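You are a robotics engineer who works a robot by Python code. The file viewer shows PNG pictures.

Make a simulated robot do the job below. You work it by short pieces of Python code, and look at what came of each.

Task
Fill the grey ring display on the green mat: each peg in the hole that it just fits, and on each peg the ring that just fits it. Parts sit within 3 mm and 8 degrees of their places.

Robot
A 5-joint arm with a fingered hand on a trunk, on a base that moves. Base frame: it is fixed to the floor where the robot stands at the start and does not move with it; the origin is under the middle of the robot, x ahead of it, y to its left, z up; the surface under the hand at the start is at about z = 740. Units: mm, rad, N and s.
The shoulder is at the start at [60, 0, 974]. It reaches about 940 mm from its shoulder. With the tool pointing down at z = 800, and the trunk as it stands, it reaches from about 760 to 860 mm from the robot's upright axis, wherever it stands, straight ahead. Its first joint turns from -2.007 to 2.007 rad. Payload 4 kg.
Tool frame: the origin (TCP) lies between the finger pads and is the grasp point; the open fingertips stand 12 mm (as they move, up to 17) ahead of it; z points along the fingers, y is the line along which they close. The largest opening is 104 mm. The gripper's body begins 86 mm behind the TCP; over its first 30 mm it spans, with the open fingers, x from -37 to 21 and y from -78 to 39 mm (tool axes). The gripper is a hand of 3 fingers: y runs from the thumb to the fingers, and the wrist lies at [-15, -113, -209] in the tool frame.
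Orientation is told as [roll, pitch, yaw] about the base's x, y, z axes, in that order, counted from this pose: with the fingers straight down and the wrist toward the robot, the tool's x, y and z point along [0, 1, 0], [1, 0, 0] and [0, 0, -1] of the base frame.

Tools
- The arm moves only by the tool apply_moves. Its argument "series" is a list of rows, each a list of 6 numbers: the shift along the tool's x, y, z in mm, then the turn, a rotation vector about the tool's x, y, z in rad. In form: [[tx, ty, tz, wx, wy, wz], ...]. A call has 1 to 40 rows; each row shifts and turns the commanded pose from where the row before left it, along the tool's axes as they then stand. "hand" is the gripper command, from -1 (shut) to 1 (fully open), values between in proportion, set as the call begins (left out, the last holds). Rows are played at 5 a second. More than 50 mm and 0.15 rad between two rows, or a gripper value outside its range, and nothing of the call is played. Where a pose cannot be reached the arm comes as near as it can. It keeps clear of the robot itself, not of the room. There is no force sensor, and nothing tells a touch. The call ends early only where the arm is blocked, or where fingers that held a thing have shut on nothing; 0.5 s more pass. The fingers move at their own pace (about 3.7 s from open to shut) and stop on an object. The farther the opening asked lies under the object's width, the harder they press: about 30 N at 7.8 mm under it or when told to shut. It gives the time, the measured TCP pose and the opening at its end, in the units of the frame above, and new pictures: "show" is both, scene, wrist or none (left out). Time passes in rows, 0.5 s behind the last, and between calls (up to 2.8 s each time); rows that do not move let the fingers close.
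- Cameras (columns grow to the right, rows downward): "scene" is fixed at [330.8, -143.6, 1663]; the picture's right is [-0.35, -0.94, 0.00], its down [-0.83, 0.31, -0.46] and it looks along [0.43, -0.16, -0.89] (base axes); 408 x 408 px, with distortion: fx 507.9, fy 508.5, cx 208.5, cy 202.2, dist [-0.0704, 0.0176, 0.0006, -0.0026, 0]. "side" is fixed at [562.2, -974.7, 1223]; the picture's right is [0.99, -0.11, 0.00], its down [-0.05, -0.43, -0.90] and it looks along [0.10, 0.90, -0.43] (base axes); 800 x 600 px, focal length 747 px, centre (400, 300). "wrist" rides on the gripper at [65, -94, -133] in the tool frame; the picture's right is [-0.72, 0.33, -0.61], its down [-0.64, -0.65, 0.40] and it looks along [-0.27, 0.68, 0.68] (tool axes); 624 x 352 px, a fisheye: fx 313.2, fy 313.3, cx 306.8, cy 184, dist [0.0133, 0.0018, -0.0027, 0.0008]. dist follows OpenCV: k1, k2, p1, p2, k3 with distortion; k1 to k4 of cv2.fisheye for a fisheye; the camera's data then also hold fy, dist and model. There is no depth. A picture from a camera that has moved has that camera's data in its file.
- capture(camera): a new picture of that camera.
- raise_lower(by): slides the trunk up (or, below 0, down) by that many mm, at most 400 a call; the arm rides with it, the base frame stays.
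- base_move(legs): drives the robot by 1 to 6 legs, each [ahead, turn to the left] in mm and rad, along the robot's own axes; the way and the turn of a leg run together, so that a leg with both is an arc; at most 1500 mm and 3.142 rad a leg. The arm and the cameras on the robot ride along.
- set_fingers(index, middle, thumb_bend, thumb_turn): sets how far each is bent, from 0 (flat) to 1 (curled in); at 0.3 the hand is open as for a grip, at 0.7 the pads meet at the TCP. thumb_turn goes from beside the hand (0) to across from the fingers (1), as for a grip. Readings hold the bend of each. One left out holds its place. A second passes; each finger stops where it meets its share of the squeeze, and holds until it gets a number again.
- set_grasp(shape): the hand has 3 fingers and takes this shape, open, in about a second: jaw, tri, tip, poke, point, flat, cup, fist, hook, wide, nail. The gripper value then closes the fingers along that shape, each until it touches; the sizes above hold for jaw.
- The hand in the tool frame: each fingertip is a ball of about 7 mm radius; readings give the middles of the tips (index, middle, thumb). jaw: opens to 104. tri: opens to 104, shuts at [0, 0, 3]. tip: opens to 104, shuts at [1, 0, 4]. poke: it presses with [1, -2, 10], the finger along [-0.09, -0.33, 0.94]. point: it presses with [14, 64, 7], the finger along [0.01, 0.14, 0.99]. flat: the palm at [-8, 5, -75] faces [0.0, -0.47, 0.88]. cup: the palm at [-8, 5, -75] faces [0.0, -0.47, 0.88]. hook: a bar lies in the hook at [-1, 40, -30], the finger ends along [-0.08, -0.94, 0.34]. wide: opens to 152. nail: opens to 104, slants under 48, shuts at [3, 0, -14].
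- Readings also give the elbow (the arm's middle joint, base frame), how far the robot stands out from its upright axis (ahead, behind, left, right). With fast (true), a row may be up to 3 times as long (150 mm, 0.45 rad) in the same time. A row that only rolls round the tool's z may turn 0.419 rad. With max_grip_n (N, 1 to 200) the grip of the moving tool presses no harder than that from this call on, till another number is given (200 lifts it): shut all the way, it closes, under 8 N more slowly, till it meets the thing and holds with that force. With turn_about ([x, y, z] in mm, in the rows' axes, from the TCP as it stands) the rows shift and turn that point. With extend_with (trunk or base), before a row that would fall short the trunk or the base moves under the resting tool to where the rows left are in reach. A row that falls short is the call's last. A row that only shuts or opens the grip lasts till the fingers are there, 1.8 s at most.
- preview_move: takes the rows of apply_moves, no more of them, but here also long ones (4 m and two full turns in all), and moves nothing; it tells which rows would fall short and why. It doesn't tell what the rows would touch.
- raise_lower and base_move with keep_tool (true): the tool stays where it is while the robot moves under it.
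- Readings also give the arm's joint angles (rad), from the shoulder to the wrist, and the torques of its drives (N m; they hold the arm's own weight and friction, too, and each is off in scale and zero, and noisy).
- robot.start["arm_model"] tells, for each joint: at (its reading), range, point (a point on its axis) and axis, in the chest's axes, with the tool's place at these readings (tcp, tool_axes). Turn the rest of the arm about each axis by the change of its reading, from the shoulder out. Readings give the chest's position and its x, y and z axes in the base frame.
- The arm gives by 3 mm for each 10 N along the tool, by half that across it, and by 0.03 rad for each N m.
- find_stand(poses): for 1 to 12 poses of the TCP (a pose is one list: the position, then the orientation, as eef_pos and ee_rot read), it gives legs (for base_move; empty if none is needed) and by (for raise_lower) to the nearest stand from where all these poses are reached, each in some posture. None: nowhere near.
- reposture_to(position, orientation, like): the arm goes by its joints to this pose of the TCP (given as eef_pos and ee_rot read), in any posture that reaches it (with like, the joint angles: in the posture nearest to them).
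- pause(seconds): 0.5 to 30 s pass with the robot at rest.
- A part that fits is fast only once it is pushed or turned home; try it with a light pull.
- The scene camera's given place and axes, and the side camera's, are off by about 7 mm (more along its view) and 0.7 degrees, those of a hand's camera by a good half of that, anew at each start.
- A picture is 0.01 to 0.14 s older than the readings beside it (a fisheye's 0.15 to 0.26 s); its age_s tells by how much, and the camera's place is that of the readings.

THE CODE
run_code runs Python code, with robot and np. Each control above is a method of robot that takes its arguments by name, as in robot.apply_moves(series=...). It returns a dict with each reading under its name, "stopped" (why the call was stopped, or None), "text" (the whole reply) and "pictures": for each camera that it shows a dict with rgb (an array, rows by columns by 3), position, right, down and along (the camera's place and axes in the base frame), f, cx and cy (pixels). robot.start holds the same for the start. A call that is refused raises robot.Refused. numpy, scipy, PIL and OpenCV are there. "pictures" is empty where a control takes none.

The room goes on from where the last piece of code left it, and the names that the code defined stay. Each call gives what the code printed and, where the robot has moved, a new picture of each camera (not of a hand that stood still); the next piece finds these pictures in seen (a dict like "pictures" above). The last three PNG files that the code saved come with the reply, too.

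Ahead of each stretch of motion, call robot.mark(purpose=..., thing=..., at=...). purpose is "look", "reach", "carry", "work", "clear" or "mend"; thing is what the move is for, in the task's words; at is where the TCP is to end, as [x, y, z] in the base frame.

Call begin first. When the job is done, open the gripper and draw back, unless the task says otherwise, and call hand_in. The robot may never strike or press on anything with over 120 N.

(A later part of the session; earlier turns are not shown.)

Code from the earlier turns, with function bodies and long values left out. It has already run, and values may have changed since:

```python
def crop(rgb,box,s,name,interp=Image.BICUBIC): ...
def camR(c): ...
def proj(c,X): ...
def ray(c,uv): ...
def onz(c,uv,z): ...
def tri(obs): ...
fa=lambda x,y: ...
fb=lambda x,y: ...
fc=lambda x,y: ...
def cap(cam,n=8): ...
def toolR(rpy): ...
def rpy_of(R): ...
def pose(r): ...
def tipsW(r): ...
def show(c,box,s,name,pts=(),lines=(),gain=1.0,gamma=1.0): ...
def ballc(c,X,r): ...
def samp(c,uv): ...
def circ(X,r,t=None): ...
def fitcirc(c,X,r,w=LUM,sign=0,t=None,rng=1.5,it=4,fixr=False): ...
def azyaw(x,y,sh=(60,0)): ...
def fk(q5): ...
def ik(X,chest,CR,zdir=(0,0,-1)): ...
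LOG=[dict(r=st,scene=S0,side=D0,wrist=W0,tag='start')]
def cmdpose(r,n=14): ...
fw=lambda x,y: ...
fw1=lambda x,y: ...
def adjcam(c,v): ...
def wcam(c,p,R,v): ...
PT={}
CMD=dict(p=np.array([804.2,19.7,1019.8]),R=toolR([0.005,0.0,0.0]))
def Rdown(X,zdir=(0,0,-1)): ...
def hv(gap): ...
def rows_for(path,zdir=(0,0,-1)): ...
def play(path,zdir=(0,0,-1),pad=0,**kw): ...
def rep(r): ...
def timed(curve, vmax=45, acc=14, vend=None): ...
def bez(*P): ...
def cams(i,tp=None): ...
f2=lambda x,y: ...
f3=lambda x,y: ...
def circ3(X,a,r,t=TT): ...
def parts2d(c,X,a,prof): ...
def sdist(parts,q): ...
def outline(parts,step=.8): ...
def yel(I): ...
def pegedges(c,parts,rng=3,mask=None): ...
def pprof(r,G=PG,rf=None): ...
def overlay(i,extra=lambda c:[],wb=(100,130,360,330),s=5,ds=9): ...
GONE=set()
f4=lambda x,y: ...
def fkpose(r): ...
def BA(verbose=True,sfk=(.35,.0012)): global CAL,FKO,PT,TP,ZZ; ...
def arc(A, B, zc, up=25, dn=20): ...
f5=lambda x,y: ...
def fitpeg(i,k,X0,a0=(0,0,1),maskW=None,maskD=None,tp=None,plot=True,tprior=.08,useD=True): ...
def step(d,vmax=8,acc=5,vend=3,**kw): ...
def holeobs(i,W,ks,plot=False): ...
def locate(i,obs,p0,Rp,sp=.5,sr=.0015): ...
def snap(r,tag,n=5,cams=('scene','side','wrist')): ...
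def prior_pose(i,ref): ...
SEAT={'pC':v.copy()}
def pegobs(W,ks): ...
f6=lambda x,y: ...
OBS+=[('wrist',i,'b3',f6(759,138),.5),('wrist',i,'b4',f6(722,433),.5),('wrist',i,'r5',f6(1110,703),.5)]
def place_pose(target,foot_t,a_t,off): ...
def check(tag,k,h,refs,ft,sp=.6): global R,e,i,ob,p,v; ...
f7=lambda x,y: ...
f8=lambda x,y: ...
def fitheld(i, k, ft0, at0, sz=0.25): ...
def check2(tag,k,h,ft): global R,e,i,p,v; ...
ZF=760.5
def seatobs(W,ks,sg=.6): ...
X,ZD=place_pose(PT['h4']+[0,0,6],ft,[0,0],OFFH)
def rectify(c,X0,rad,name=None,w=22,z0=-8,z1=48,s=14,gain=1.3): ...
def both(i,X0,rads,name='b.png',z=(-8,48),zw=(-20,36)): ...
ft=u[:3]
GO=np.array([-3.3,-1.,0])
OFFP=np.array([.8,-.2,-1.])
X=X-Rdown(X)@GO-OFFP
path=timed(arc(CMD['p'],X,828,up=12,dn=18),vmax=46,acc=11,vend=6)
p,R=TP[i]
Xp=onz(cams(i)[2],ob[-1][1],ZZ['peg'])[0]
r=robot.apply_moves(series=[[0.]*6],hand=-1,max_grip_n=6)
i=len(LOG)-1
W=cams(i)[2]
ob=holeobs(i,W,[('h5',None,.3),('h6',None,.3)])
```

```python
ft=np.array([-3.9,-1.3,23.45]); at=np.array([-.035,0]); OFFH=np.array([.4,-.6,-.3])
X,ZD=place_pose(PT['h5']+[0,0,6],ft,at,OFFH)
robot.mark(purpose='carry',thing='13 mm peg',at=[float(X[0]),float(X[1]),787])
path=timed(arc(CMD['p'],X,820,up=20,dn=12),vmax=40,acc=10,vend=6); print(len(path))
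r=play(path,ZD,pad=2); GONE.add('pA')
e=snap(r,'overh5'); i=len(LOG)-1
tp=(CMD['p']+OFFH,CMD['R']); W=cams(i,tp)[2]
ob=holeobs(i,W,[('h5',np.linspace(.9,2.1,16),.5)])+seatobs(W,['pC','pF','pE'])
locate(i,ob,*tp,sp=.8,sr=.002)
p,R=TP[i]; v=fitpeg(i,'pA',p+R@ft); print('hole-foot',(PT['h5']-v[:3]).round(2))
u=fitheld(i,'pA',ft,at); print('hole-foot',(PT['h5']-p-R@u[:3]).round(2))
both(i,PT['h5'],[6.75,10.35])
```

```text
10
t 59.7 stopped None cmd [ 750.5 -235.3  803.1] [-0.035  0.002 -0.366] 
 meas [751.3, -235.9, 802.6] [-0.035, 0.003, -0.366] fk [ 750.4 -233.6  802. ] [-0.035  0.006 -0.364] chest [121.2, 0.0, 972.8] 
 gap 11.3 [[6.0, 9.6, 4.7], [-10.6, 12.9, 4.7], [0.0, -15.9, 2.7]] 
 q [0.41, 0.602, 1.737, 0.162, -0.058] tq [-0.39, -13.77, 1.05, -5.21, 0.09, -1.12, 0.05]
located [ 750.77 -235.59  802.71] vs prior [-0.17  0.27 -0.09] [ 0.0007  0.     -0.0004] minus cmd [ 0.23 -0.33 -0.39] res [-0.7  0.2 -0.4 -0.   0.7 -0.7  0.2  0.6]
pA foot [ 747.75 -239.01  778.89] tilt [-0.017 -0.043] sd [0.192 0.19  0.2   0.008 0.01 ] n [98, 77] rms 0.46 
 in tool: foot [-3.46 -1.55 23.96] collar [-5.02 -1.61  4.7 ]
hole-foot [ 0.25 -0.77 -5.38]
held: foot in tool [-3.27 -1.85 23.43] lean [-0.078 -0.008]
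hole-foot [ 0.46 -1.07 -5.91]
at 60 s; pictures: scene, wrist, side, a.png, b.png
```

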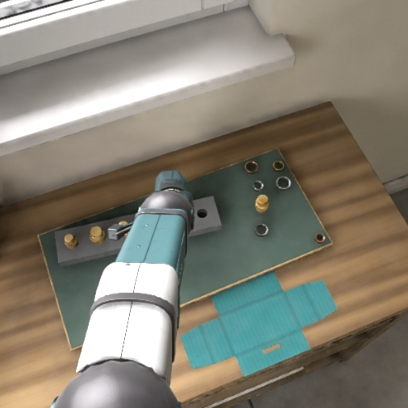

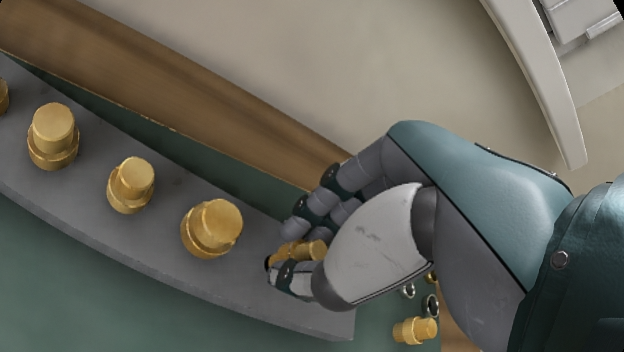

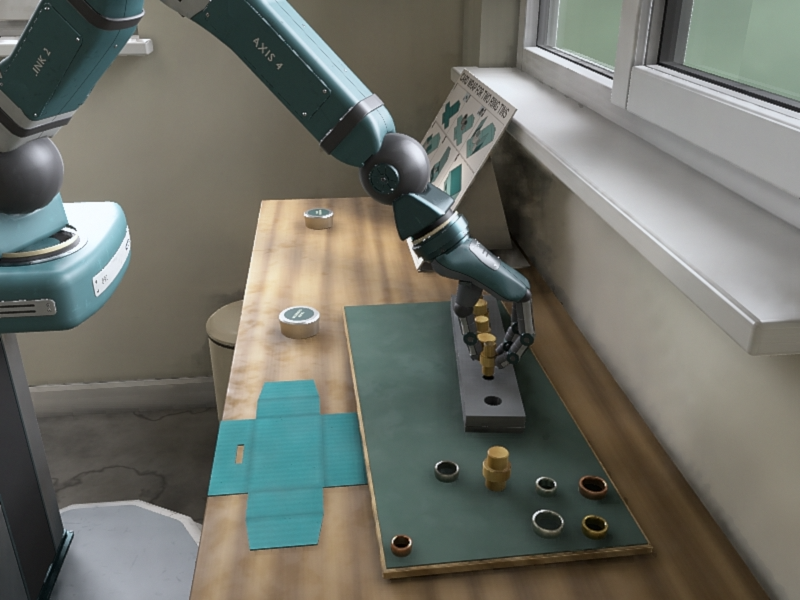

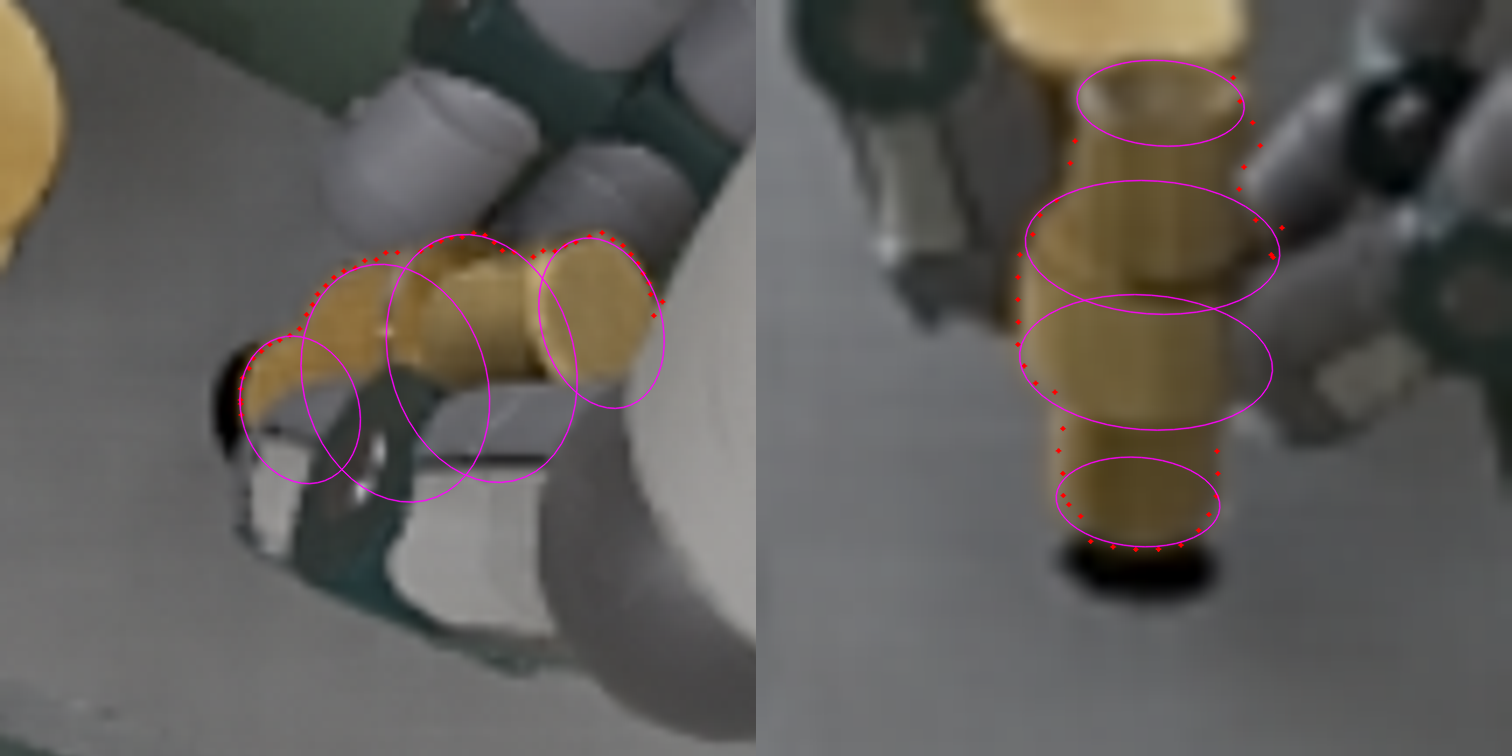

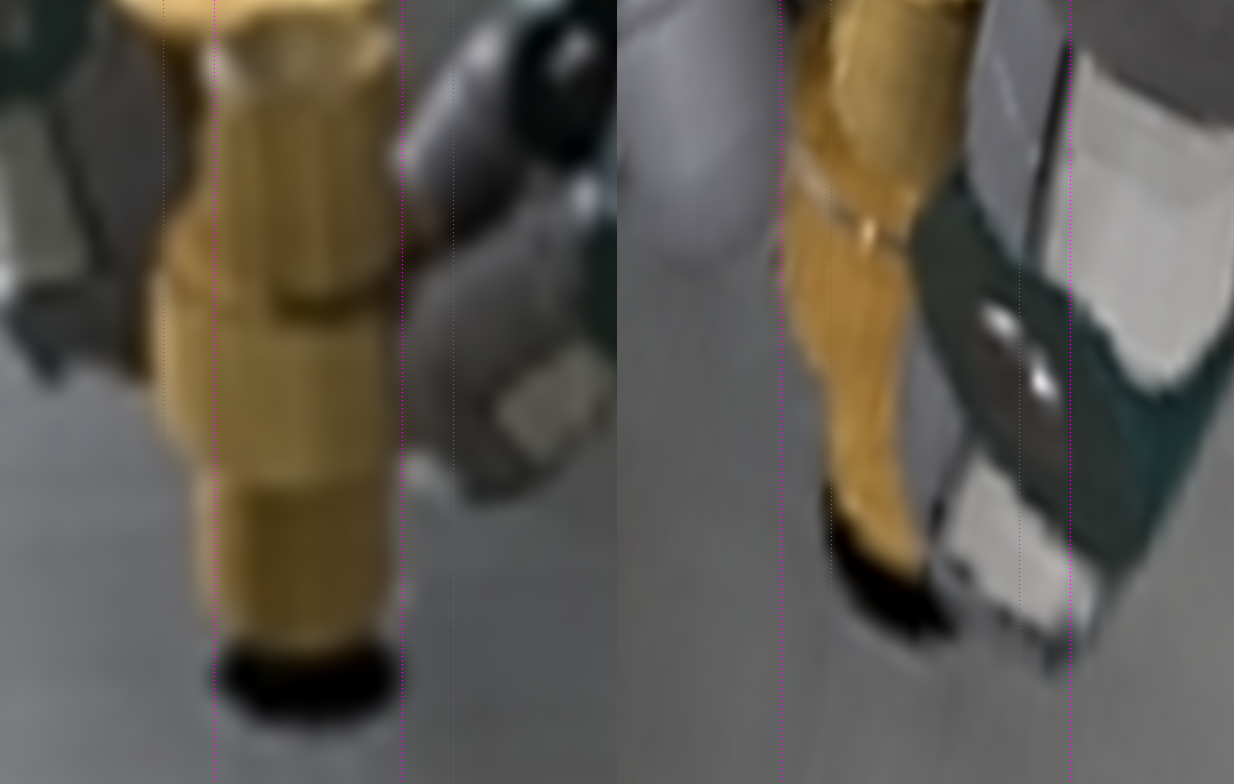

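```python
ft=u[:3]
r=step([.35,-.8,-9.],vmax=3.5,acc=3,vend=3,zdir=ZD,pad=1)
check2('enterh5','pA','h5',ft); fitheld(i,'pA',ft,u[3:]); both(i,PT['h5'],[6.75,10.35])
```

```text
t 60.8 stopped None cmd [ 750.9 -236.1  794.1] [-0.035  0.002 -0.367] 
 meas [754.0, -236.6, 792.3] [-0.035, 0.005, -0.366] fk [ 751.4 -235.4  792.5] [-0.035  0.006 -0.366] chest [121.3, -0.1, 972.8] 
 gap 11.7 [[7.2, 9.9, 4.1], [-10.6, 12.9, 4.7], [0.0, -15.9, 2.7]] 
 q [0.412, 0.623, 1.733, 0.145, -0.058] tq [0.18, -14.55, 0.83, -5.09, 0.08, -1.19, 0.06]
pA foot [ 748.32 -241.18  769.72] tilt [-0.002  0.026] sd [0.245 0.259 0.252 0.009 0.01 ] n [100, 53] rms 0.54 
 in tool: foot [-4.65 -0.84 24.17] collar [-4.86 -1.1   4.86]
hole-foot [-0.33  1.4   3.78]
held: foot in tool [-4.38 -1.22 23.42] lean [-0.007 -0.02 ]
at 61 s; pictures: scene, wrist, side, a.png, b.png
```

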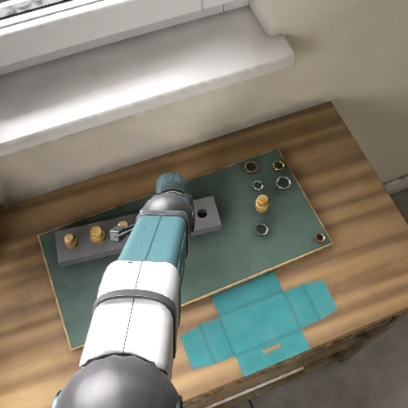

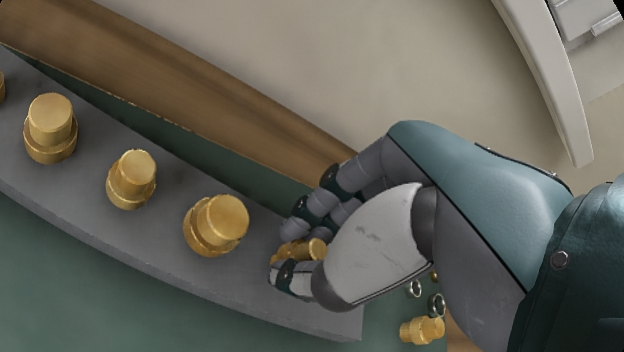

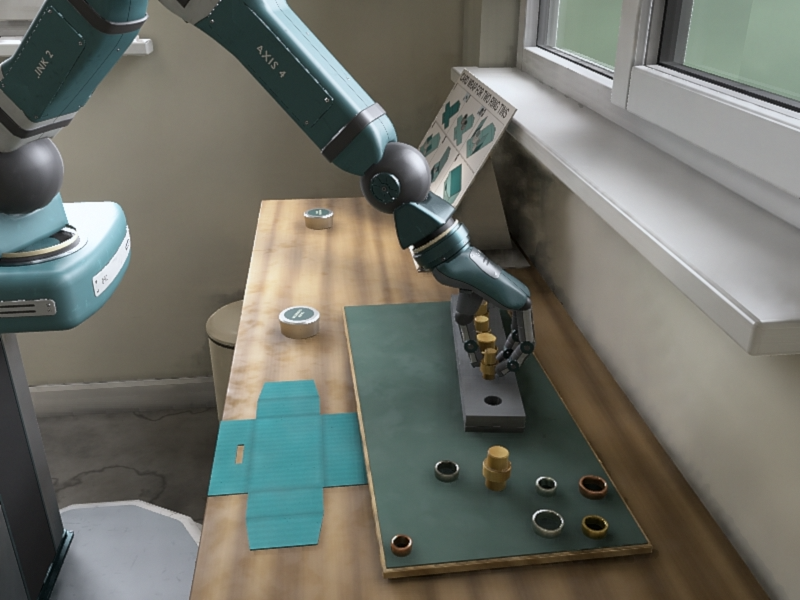

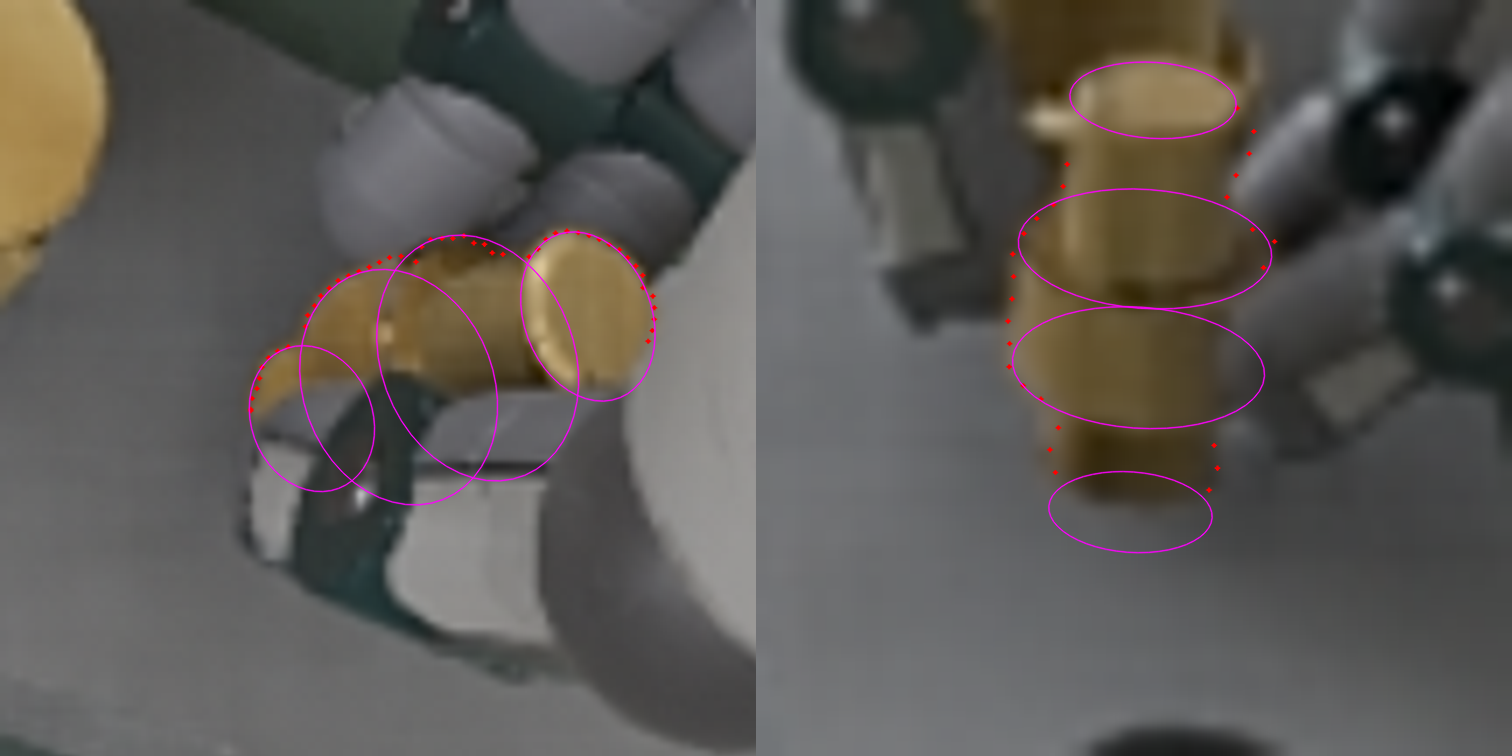

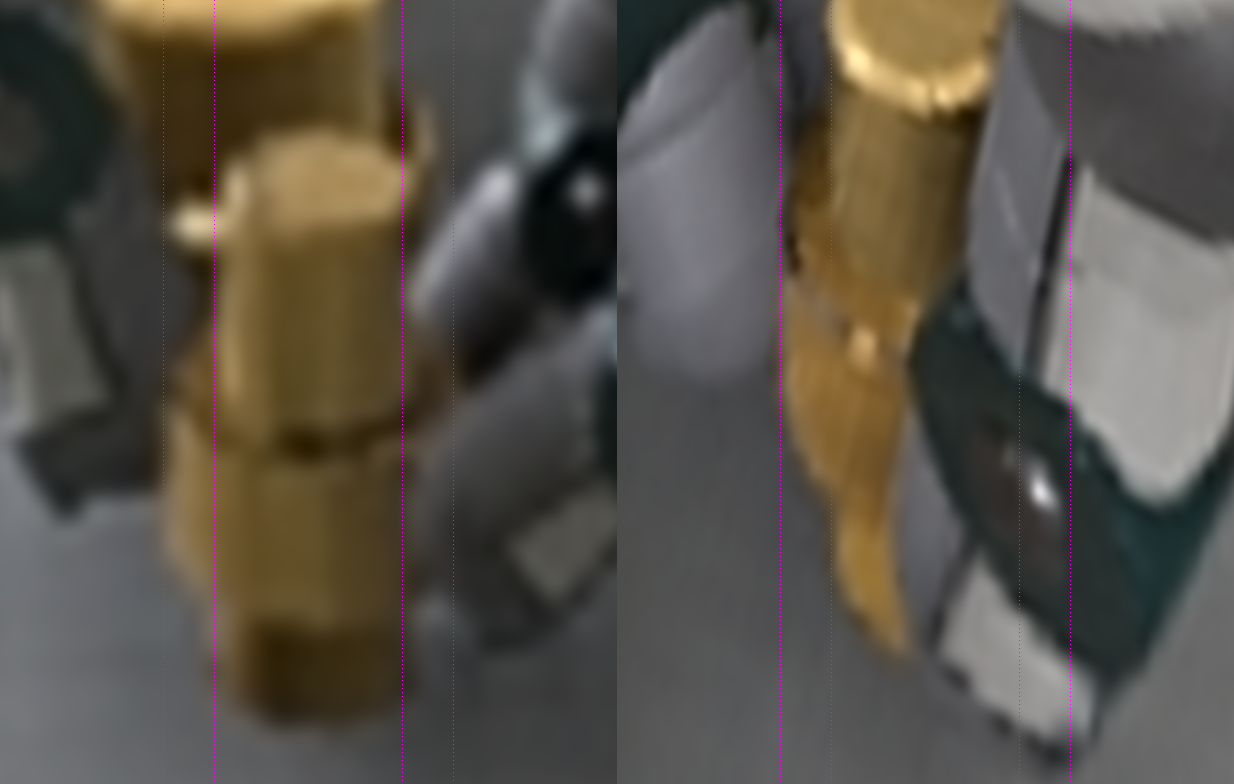

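```python
r=step([0,.1,-5.5],vmax=3.5,acc=3,vend=3,zdir=ZD)
robot.mark(purpose='clear',thing='13 mm peg',at=[float(CMD['p'][0]),float(CMD['p'][1]),825])
r=robot.apply_moves(series=[[0.]*6],hand=hv(32)); rep(r)
e=snap(r,'relh5',cams=('side','wrist')); i=len(LOG)-1
tp=prior_pose(i,i-1); W=cams(i,tp)[2]
ob=seatobs(W,['pC','pF','pE']); locate(i,ob,*tp,sp=.8,sr=.002)
v=fitpeg(i,'pA',np.r_[PT['h5'][:2],ZF]); print('hole-foot',(PT['h5']-v[:3]).round(2))
```

```text
t 61.8 stopped None cmd [ 750.9 -236.   788.6] [-0.035  0.002 -0.367] 
 meas [750.7, -236.8, 788.2] [-0.035, 0.003, -0.366] fk [ 750.9 -235.1  787.8] [-0.035  0.004 -0.366] chest [121.2, 0.0, 972.8] 
 gap 11.7 [[7.2, 9.9, 4.1], [-10.6, 12.9, 4.7], [0.0, -15.9, 2.7]] 
 q [0.412, 0.63, 1.738, 0.131, -0.058] tq [-0.1, -14.12, 0.92, -5.3, 0.06, -0.91, 0.04]
t 63.1 stopped None cmd [ 750.9 -236.   788.6] [-0.035  0.002 -0.367] 
 meas [750.9, -236.8, 788.2] [-0.035, 0.003, -0.366] fk [ 750.9 -235.2  788. ] [-0.035  0.005 -0.366] chest [121.2, 0.0, 972.8] 
 gap 31.6 [[5.7, 22.6, 3.6], [-10.7, 23.5, 4.0], [-0.3, -24.6, 2.5]] 
 q [0.412, 0.63, 1.737, 0.133, -0.058] tq [-0.09, -14.01, 0.88, -5.23, 0.11, -1.03, 0.05]
located [ 751.21 -236.35  788.1 ] vs prior [ 0.09 -0.06 -0.11] [-0.      0.     -0.0002] minus cmd [ 0.32 -0.39 -0.5 ] res [-0.1  0.4  0.4 -0.9 -0.3  0.5]
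pA foot [ 748.38 -240.25  760.64] tilt [-0.009  0.003] sd [0.271 0.343 0.227 0.01  0.014] n [118, 51] rms 0.44 
 in tool: foot [-3.71 -1.18 27.61] collar [-4.38 -1.42  8.32]
hole-foot [-0.39  0.47 12.87]
at 63 s; pictures: scene, wrist, side, a.png
```

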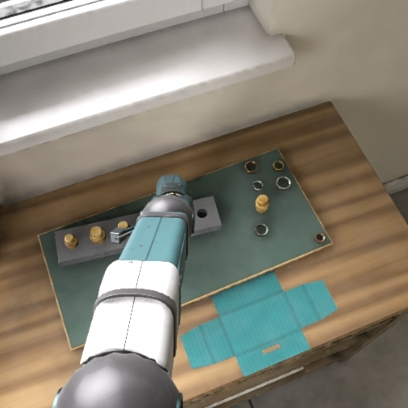

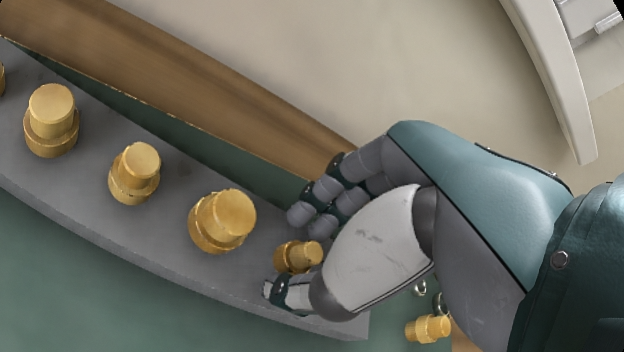

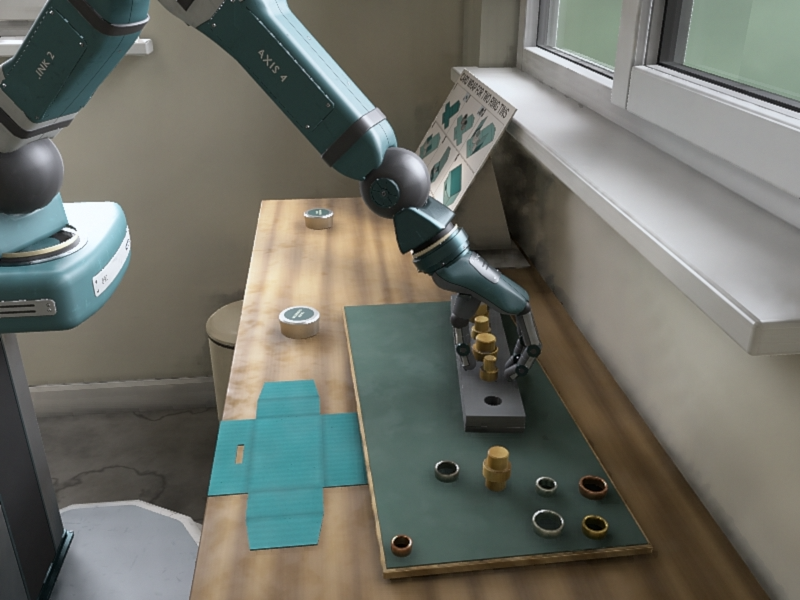

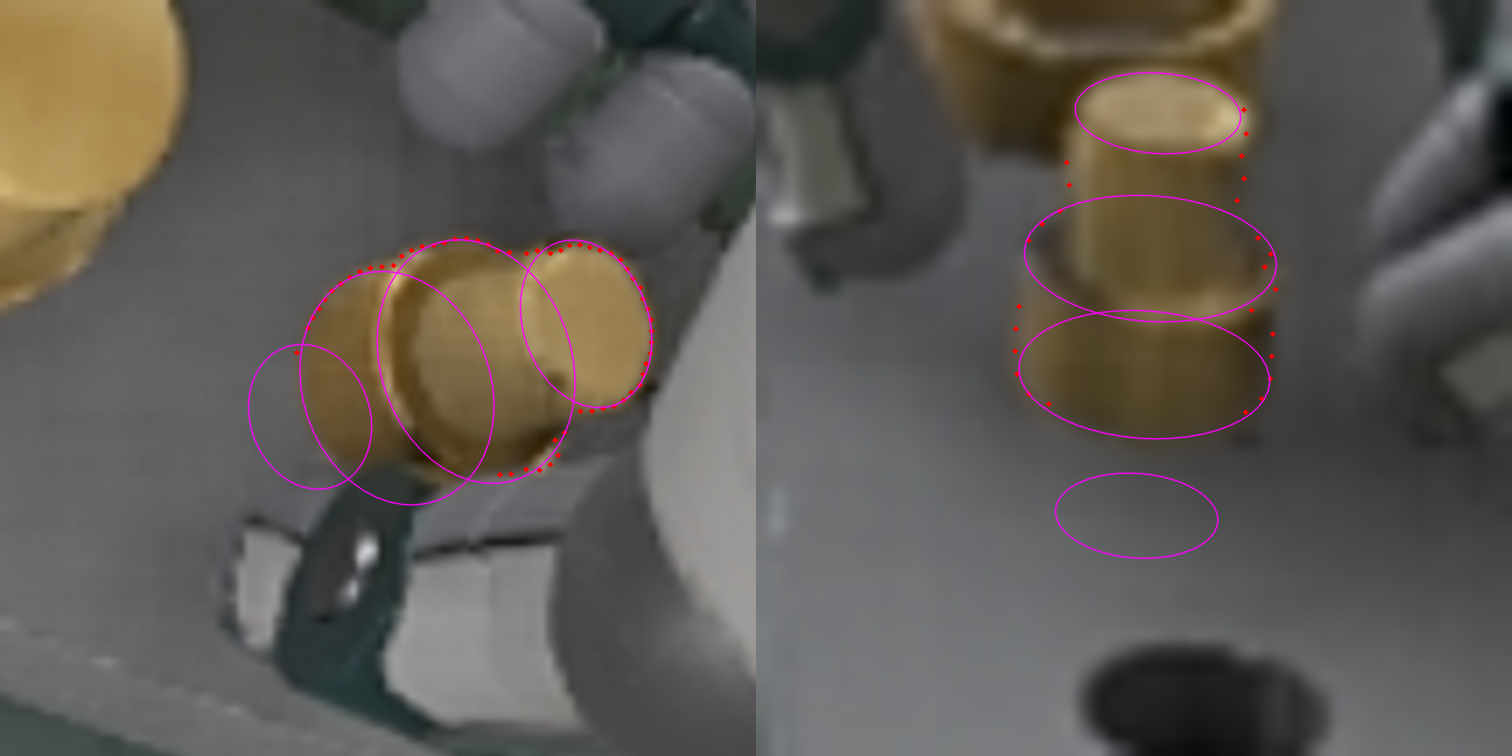

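```python
SEAT['pA']=v.copy()
GO=np.array([-3.3,-.8,0]); OFFP=np.array([.5,.1,-.9])
X=np.r_[PT['pB'][:2],777.2]; X=X-Rdown(X)@GO-OFFP
robot.mark(purpose='reach',thing='19 mm peg',at=[float(a) for a in X])
path=timed(arc(CMD['p'],X,826,up=12,dn=18),vmax=46,acc=11,vend=6); print(len(path))
r=play(path,hand=hv(42),pad=1)
e=snap(r,'atB'); i=len(LOG)-1
TP[i]=(CMD['p']+OFFP,CMD['R']); W=cams(i)[2]
ob=holeobs(i,W,[('h6',None,.3)])+pegobs(W,['pB'])
locate(i,ob,*TP[i],sp=.8,sr=.002)
p,R=TP[i]; Xp=onz(cams(i)[2],ob[-1][1],ZZ['peg'])[0]; print(Xp,PT['pB'],'collar in tool',R.T@(Xp-[0,0,19.2]-p))
overlay(i,wb=(0,130,380,352),s=4,ds=7)
```

```text
11
t 65.6 stopped None cmd [ 721.2 -402.9  778.1] [ 0.     0.    -0.663] 
 meas [720.7, -403.1, 776.5] [-0.002, 0.004, -0.659] fk [ 722.3 -401.6  777.1] [-0.002  0.003 -0.658] chest [121.2, -0.1, 972.8] 
 gap 39.9 [[6.0, 28.1, 4.2], [-11.2, 28.2, 3.8], [0.5, -29.2, 2.3]] 
 q [0.66, 0.785, 1.487, 0.227, -0.003] tq [-0.07, -16.42, 1.04, -5.46, 0.09, -1.15, 0.08]
located [ 721.3  -402.43  778.58] vs prior [-0.43  0.4   1.38] [0.0001 0.     0.0004] minus cmd [0.07 0.5  0.48] res [-0.4  0.   0.5 -0.1]
[ 719.06151126 -404.80138077  790.75036855] [ 719.06932362 -404.9348912   790.75036855] collar in tool [-3.24662965 -0.31274436  7.02808844]
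at 66 s; pictures: scene, wrist, side, a.png, b.png
```

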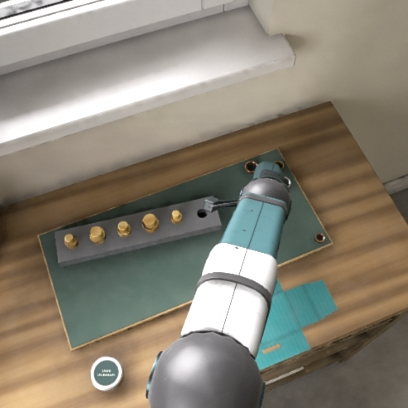

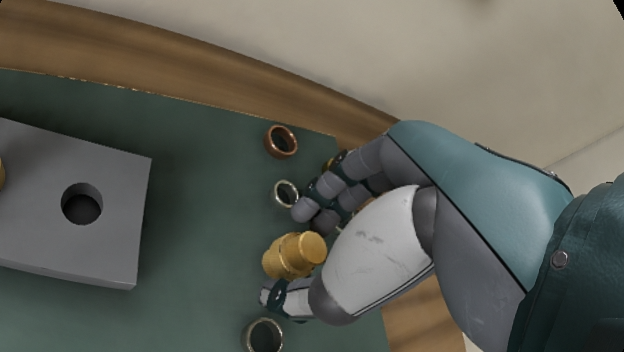

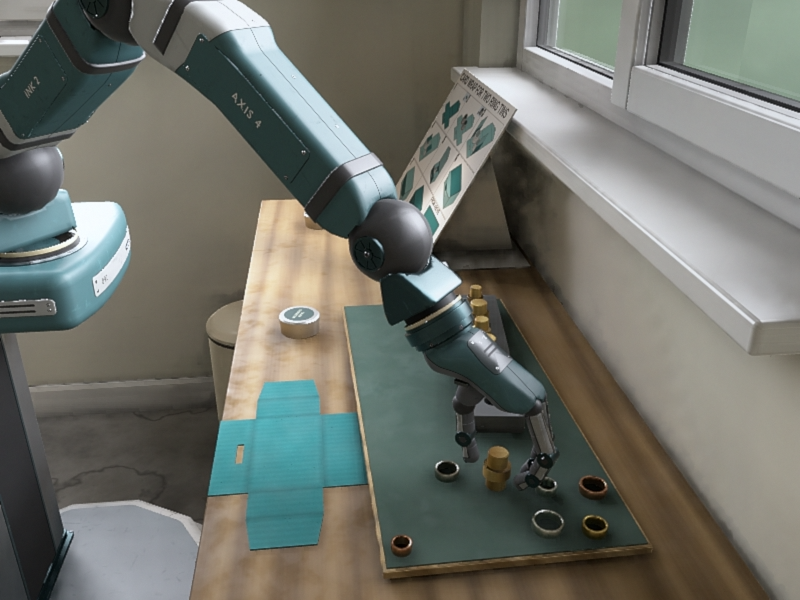

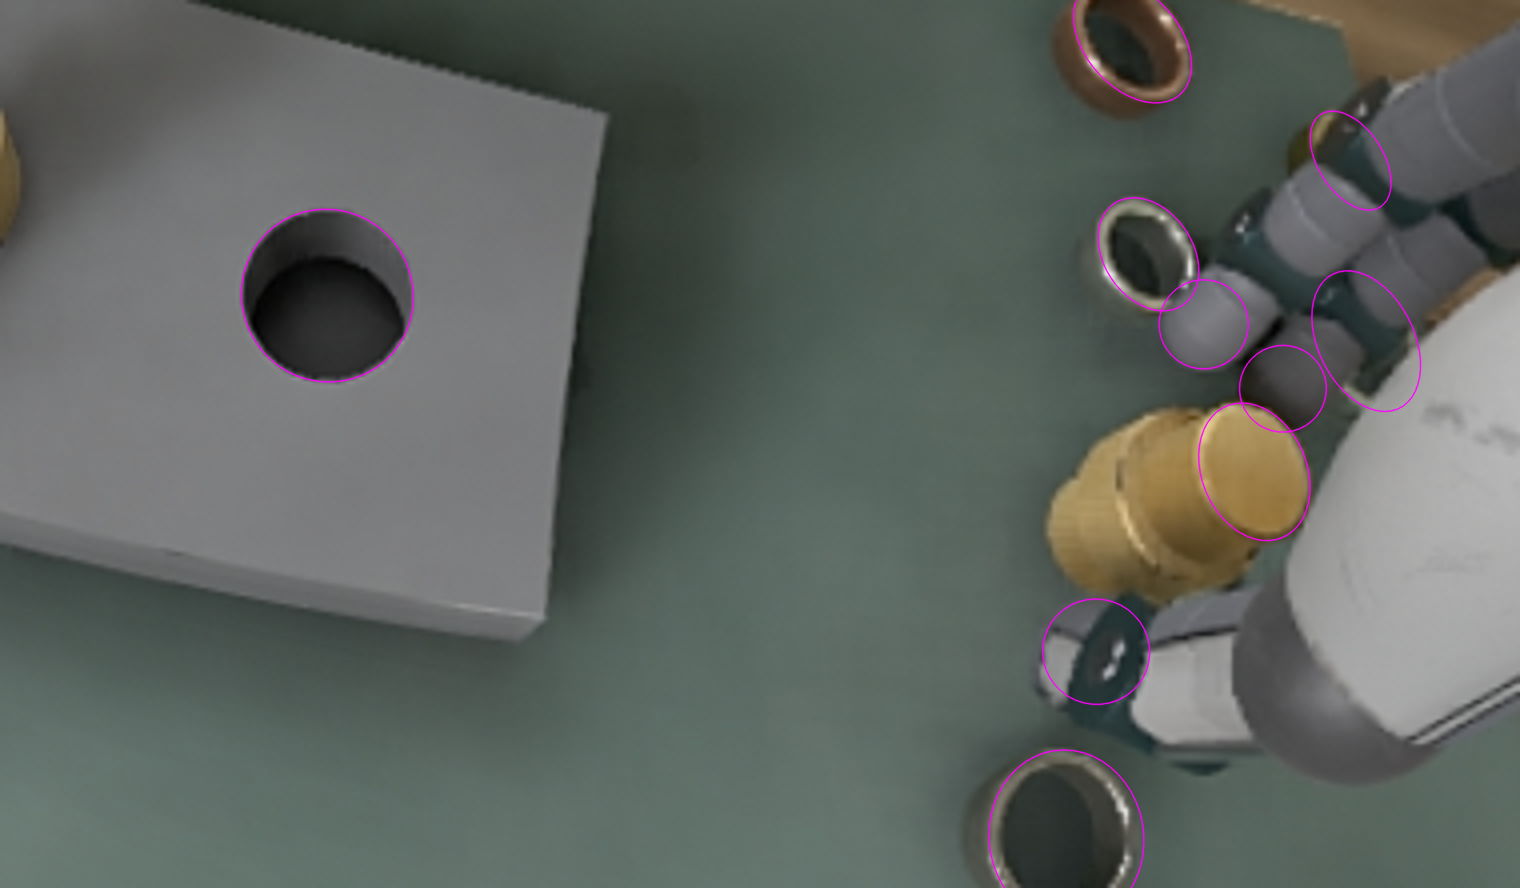

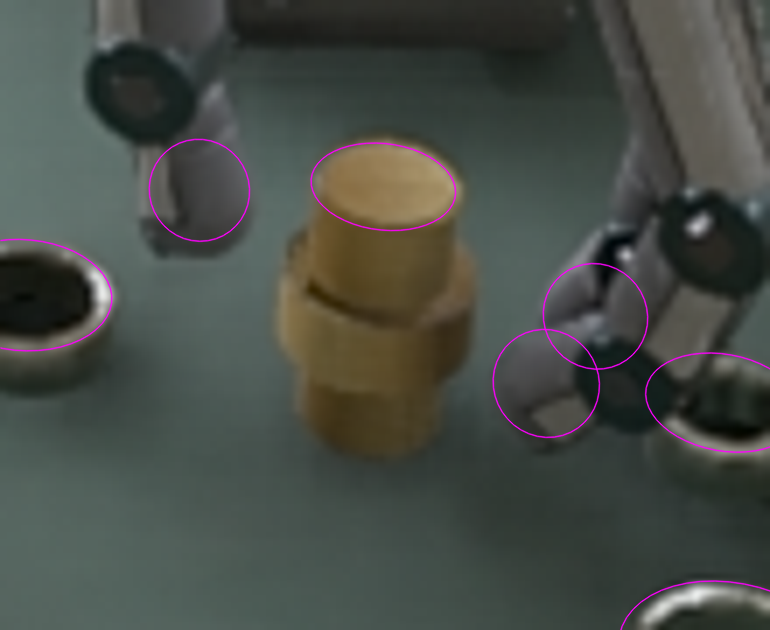

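```python
r=robot.apply_moves(series=[[0.]*6],hand=-1,max_grip_n=7); rep(r)
e=snap(r,'gripB',cams=('side','wrist')); i=len(LOG)-1
TP[i]=(CMD['p']+OFFP,CMD['R']); W=cams(i)[2]
ob=holeobs(i,W,[('h6',None,.3)]); locate(i,ob,*TP[i],sp=.6,sr=.002)
v=fitpeg(i,'pB',np.r_[PT['pB'][:2],753.3])
```

```text
t 67.3 stopped None cmd [ 721.2 -402.9  778.1] [ 0.     0.    -0.663] 
 meas [720.8, -403.0, 776.9] [-0.002, 0.004, -0.659] fk [ 722.3 -401.6  777.1] [-0.002  0.003 -0.658] chest [121.2, -0.1, 972.8] 
 gap 20.8 [[5.6, 15.2, 3.4], [-11.7, 18.1, 3.8], [0.9, -17.7, 2.6]] 
 q [0.66, 0.785, 1.487, 0.227, -0.003] tq [-0.2, -16.13, 1.06, -5.54, 0.12, -1.11, 0.14]
located [ 721.51 -402.56  777.12] vs prior [-0.23  0.28 -0.08] [-0.0001  0.      0.0003] minus cmd [ 0.27  0.38 -0.98] res [-0.1  0.1]
pB foot [ 719.23 -404.66  753.52] tilt [ 0.014 -0.044] sd [0.123 0.156 0.101 0.005 0.008] n [127, 130] rms 0.38 
 in tool: foot [-3.05 -0.5  23.6 ] collar [-3.56  0.24  4.3 ]
at 67 s; pictures: scene, wrist, side, a.png
```

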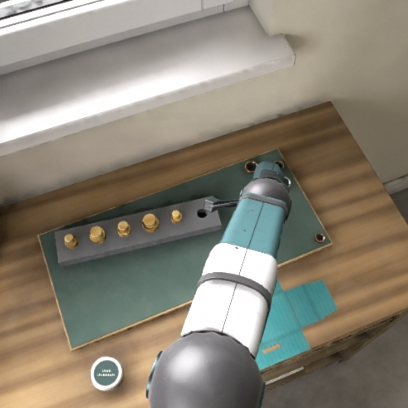

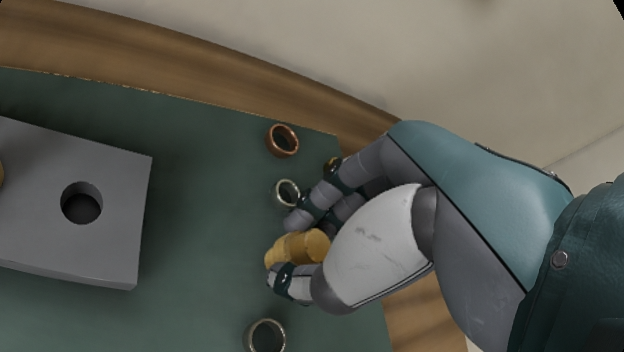

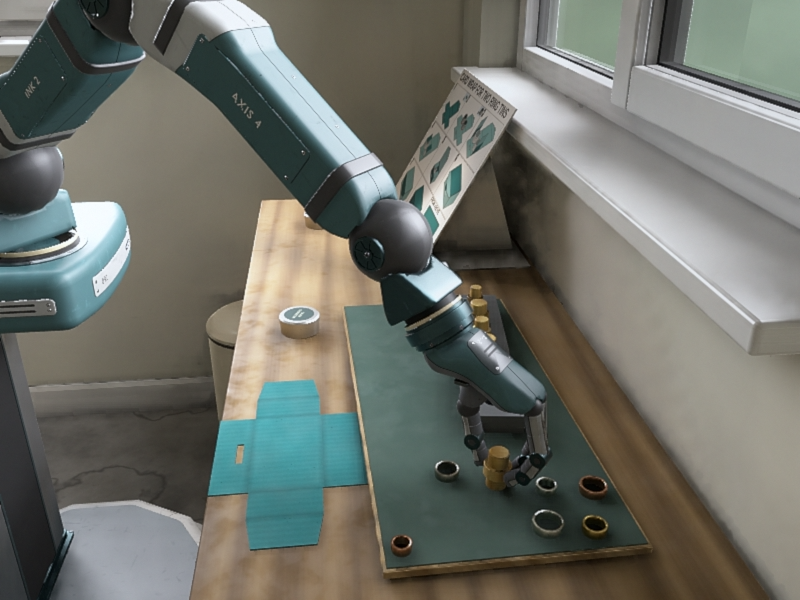

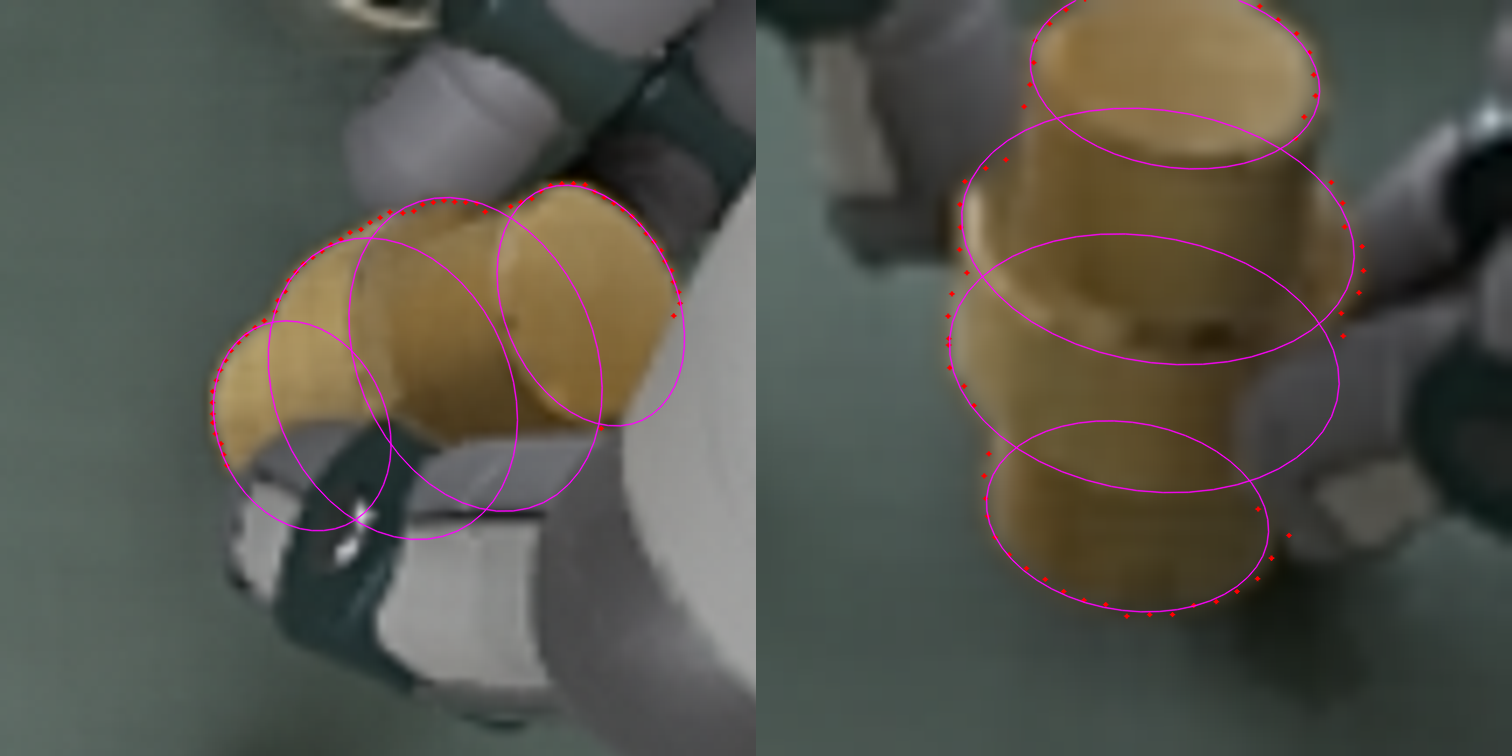

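```python
ft=np.array([-3.1,-.6,23.55]); at=np.array([-.015,.015]); OFFH=np.array([.3,-.4,-.3])
X,ZD=place_pose(PT['h6']+[0,0,6],ft,at,OFFH)
robot.mark(purpose='carry',thing='19 mm peg',at=[float(X[0]),float(X[1]),787])
path=timed(arc(CMD['p'],X,820,up=20,dn=12),vmax=40,acc=10,vend=6); print(len(path))
r=play(path,ZD,pad=2); GONE.add('pB')
e=snap(r,'overh6'); i=len(LOG)-1
tp=(CMD['p']+OFFH,CMD['R']); W=cams(i,tp)[2]
ob=holeobs(i,W,[('h6',np.linspace(.9,2.4,16),.4)])+seatobs(W,['pF','pE','pA'])
locate(i,ob,*tp,sp=.8,sr=.002)
p,R=TP[i]; v=fitpeg(i,'pB',p+R@ft); print('hole-foot',(PT['h6']-v[:3]).round(2))
u=fitheld(i,'pB',ft,at); print('hole-foot',(PT['h6']-p-R@u[:3]).round(2))
both(i,PT['h6'],[9.75,13.35])
```

```text
9
t 69.6 stopped None cmd [ 743.4 -285.9  803.3] [-0.015 -0.015 -0.472] 
 meas [743.7, -287.7, 802.7] [-0.016, -0.015, -0.475] fk [ 743.7 -285.9  804.1] [-0.016 -0.018 -0.471] chest [121.3, -0.1, 972.8] 
 gap 19.6 [[5.6, 15.2, 3.4], [-11.7, 18.1, 3.8], [0.9, -17.7, 2.6]] 
 q [0.492, 0.628, 1.693, 0.157, -0.026] tq [-0.11, -14.57, 1.01, -5.48, 0.05, -1.02, 0.08]
located [ 743.   -286.6   803.09] vs prior [-0.66 -0.26  0.08] [ 0.0009  0.0001 -0.0013] minus cmd [-0.36 -0.66 -0.22] res [-0.2  0.5  0.1 -1.1  0.3  0.4 -0.1  0.4]
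pB foot [ 741.3  -289.74  779.24] tilt [ 0.003 -0.016] sd [0.149 0.147 0.138 0.006 0.008] n [121, 92] rms 0.39 
 in tool: foot [-3.22 -0.42 23.9 ] collar [-3.75  0.04  4.61]
hole-foot [ 0.56  0.44 -5.73]
held: foot in tool [-3.1  -0.76 23.53] lean [-0.026  0.024]
hole-foot [ 0.81  0.17 -6.09]
at 70 s; pictures: scene, wrist, side, a.png, b.png
```

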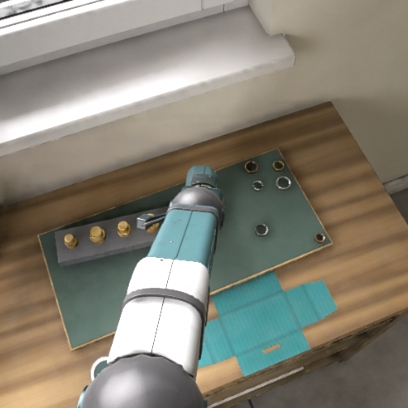

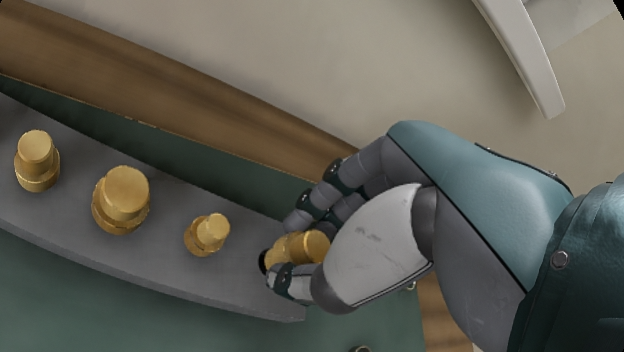

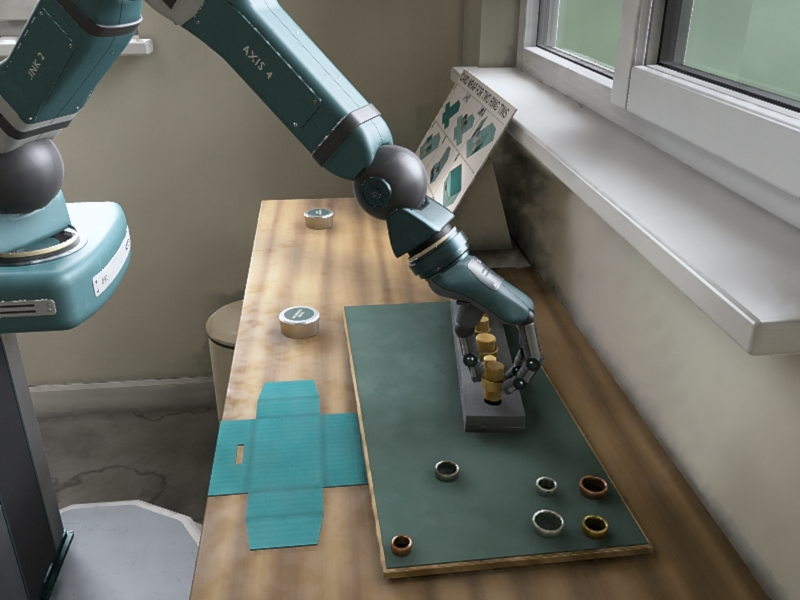

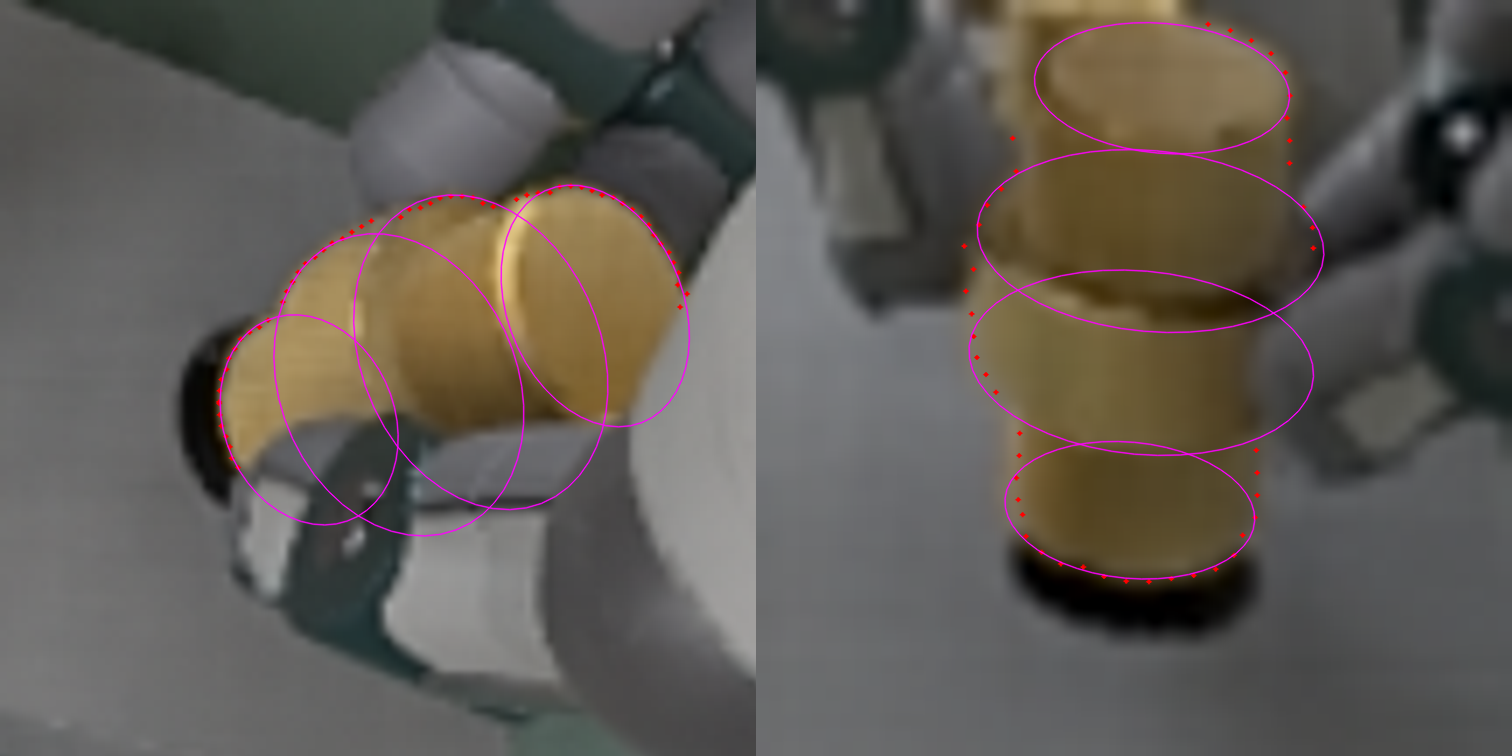

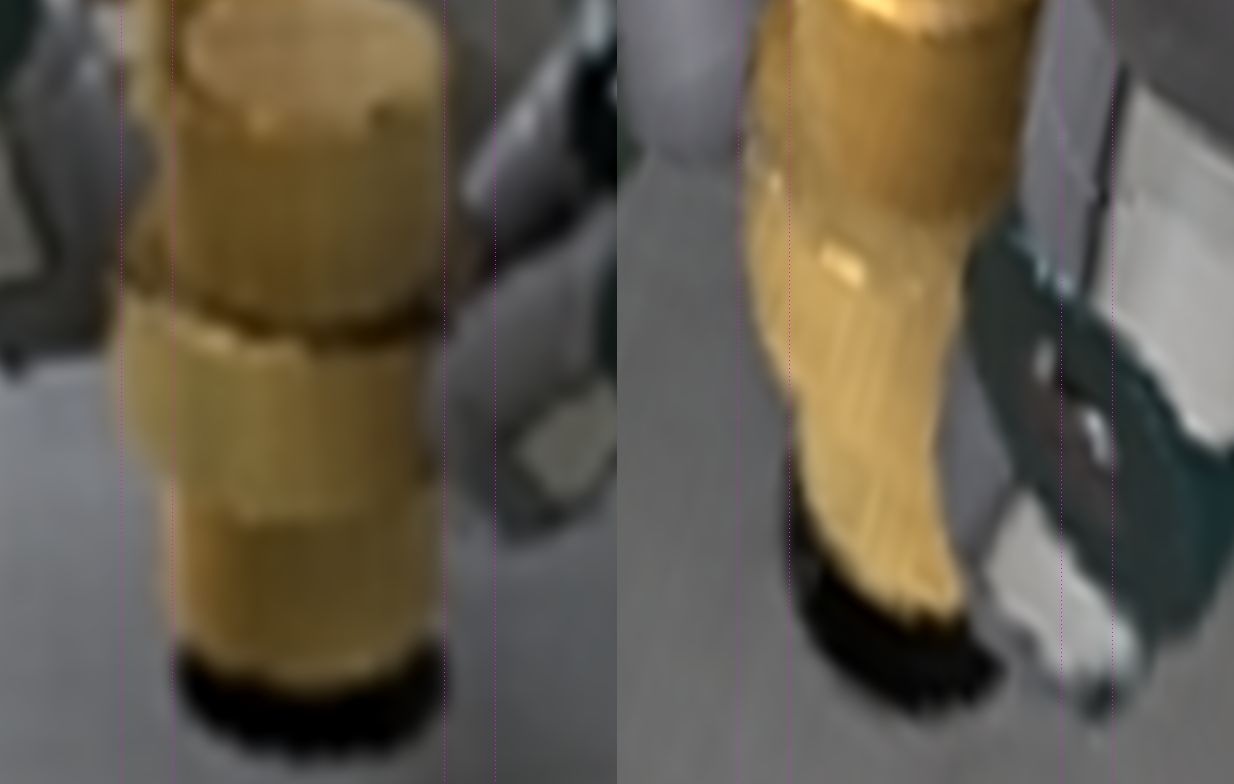

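```python
ft=u[:3]
r=step([.55,.3,-9.],vmax=3.5,acc=3,vend=3,zdir=ZD,pad=1)
check2('enterh6','pB','h6',ft); fitheld(i,'pB',ft,u[3:]); both(i,PT['h6'],[9.75,13.35])
```

```text
t 70.7 stopped None cmd [ 743.9 -285.6  794.3] [-0.015 -0.015 -0.472] 
 meas [744.5, -286.9, 793.8] [-0.016, -0.015, -0.475] fk [ 744.5 -284.8  794.6] [-0.015 -0.016 -0.471] chest [121.2, 0.0, 972.8] 
 gap 19.6 [[5.6, 15.2, 3.4], [-11.7, 18.1, 3.8], [0.9, -17.7, 2.6]] 
 q [0.49, 0.646, 1.693, 0.141, -0.024] tq [-0.16, -14.69, 0.53, -5.26, 0.13, -1.16, 0.07]
pB foot [ 742.39 -290.75  770.56] tilt [-0.017  0.041] sd [0.185 0.196 0.226 0.007 0.009] n [110, 74] rms 0.48 
 in tool: foot [-4.15  0.66 23.61] collar [-3.88  0.27  4.29]
hole-foot [-0.53  1.45  2.95]
held: foot in tool [-4.13  0.67 23.53] lean [ 0.015 -0.024]
at 71 s; pictures: scene, wrist, side, a.png, b.png
```

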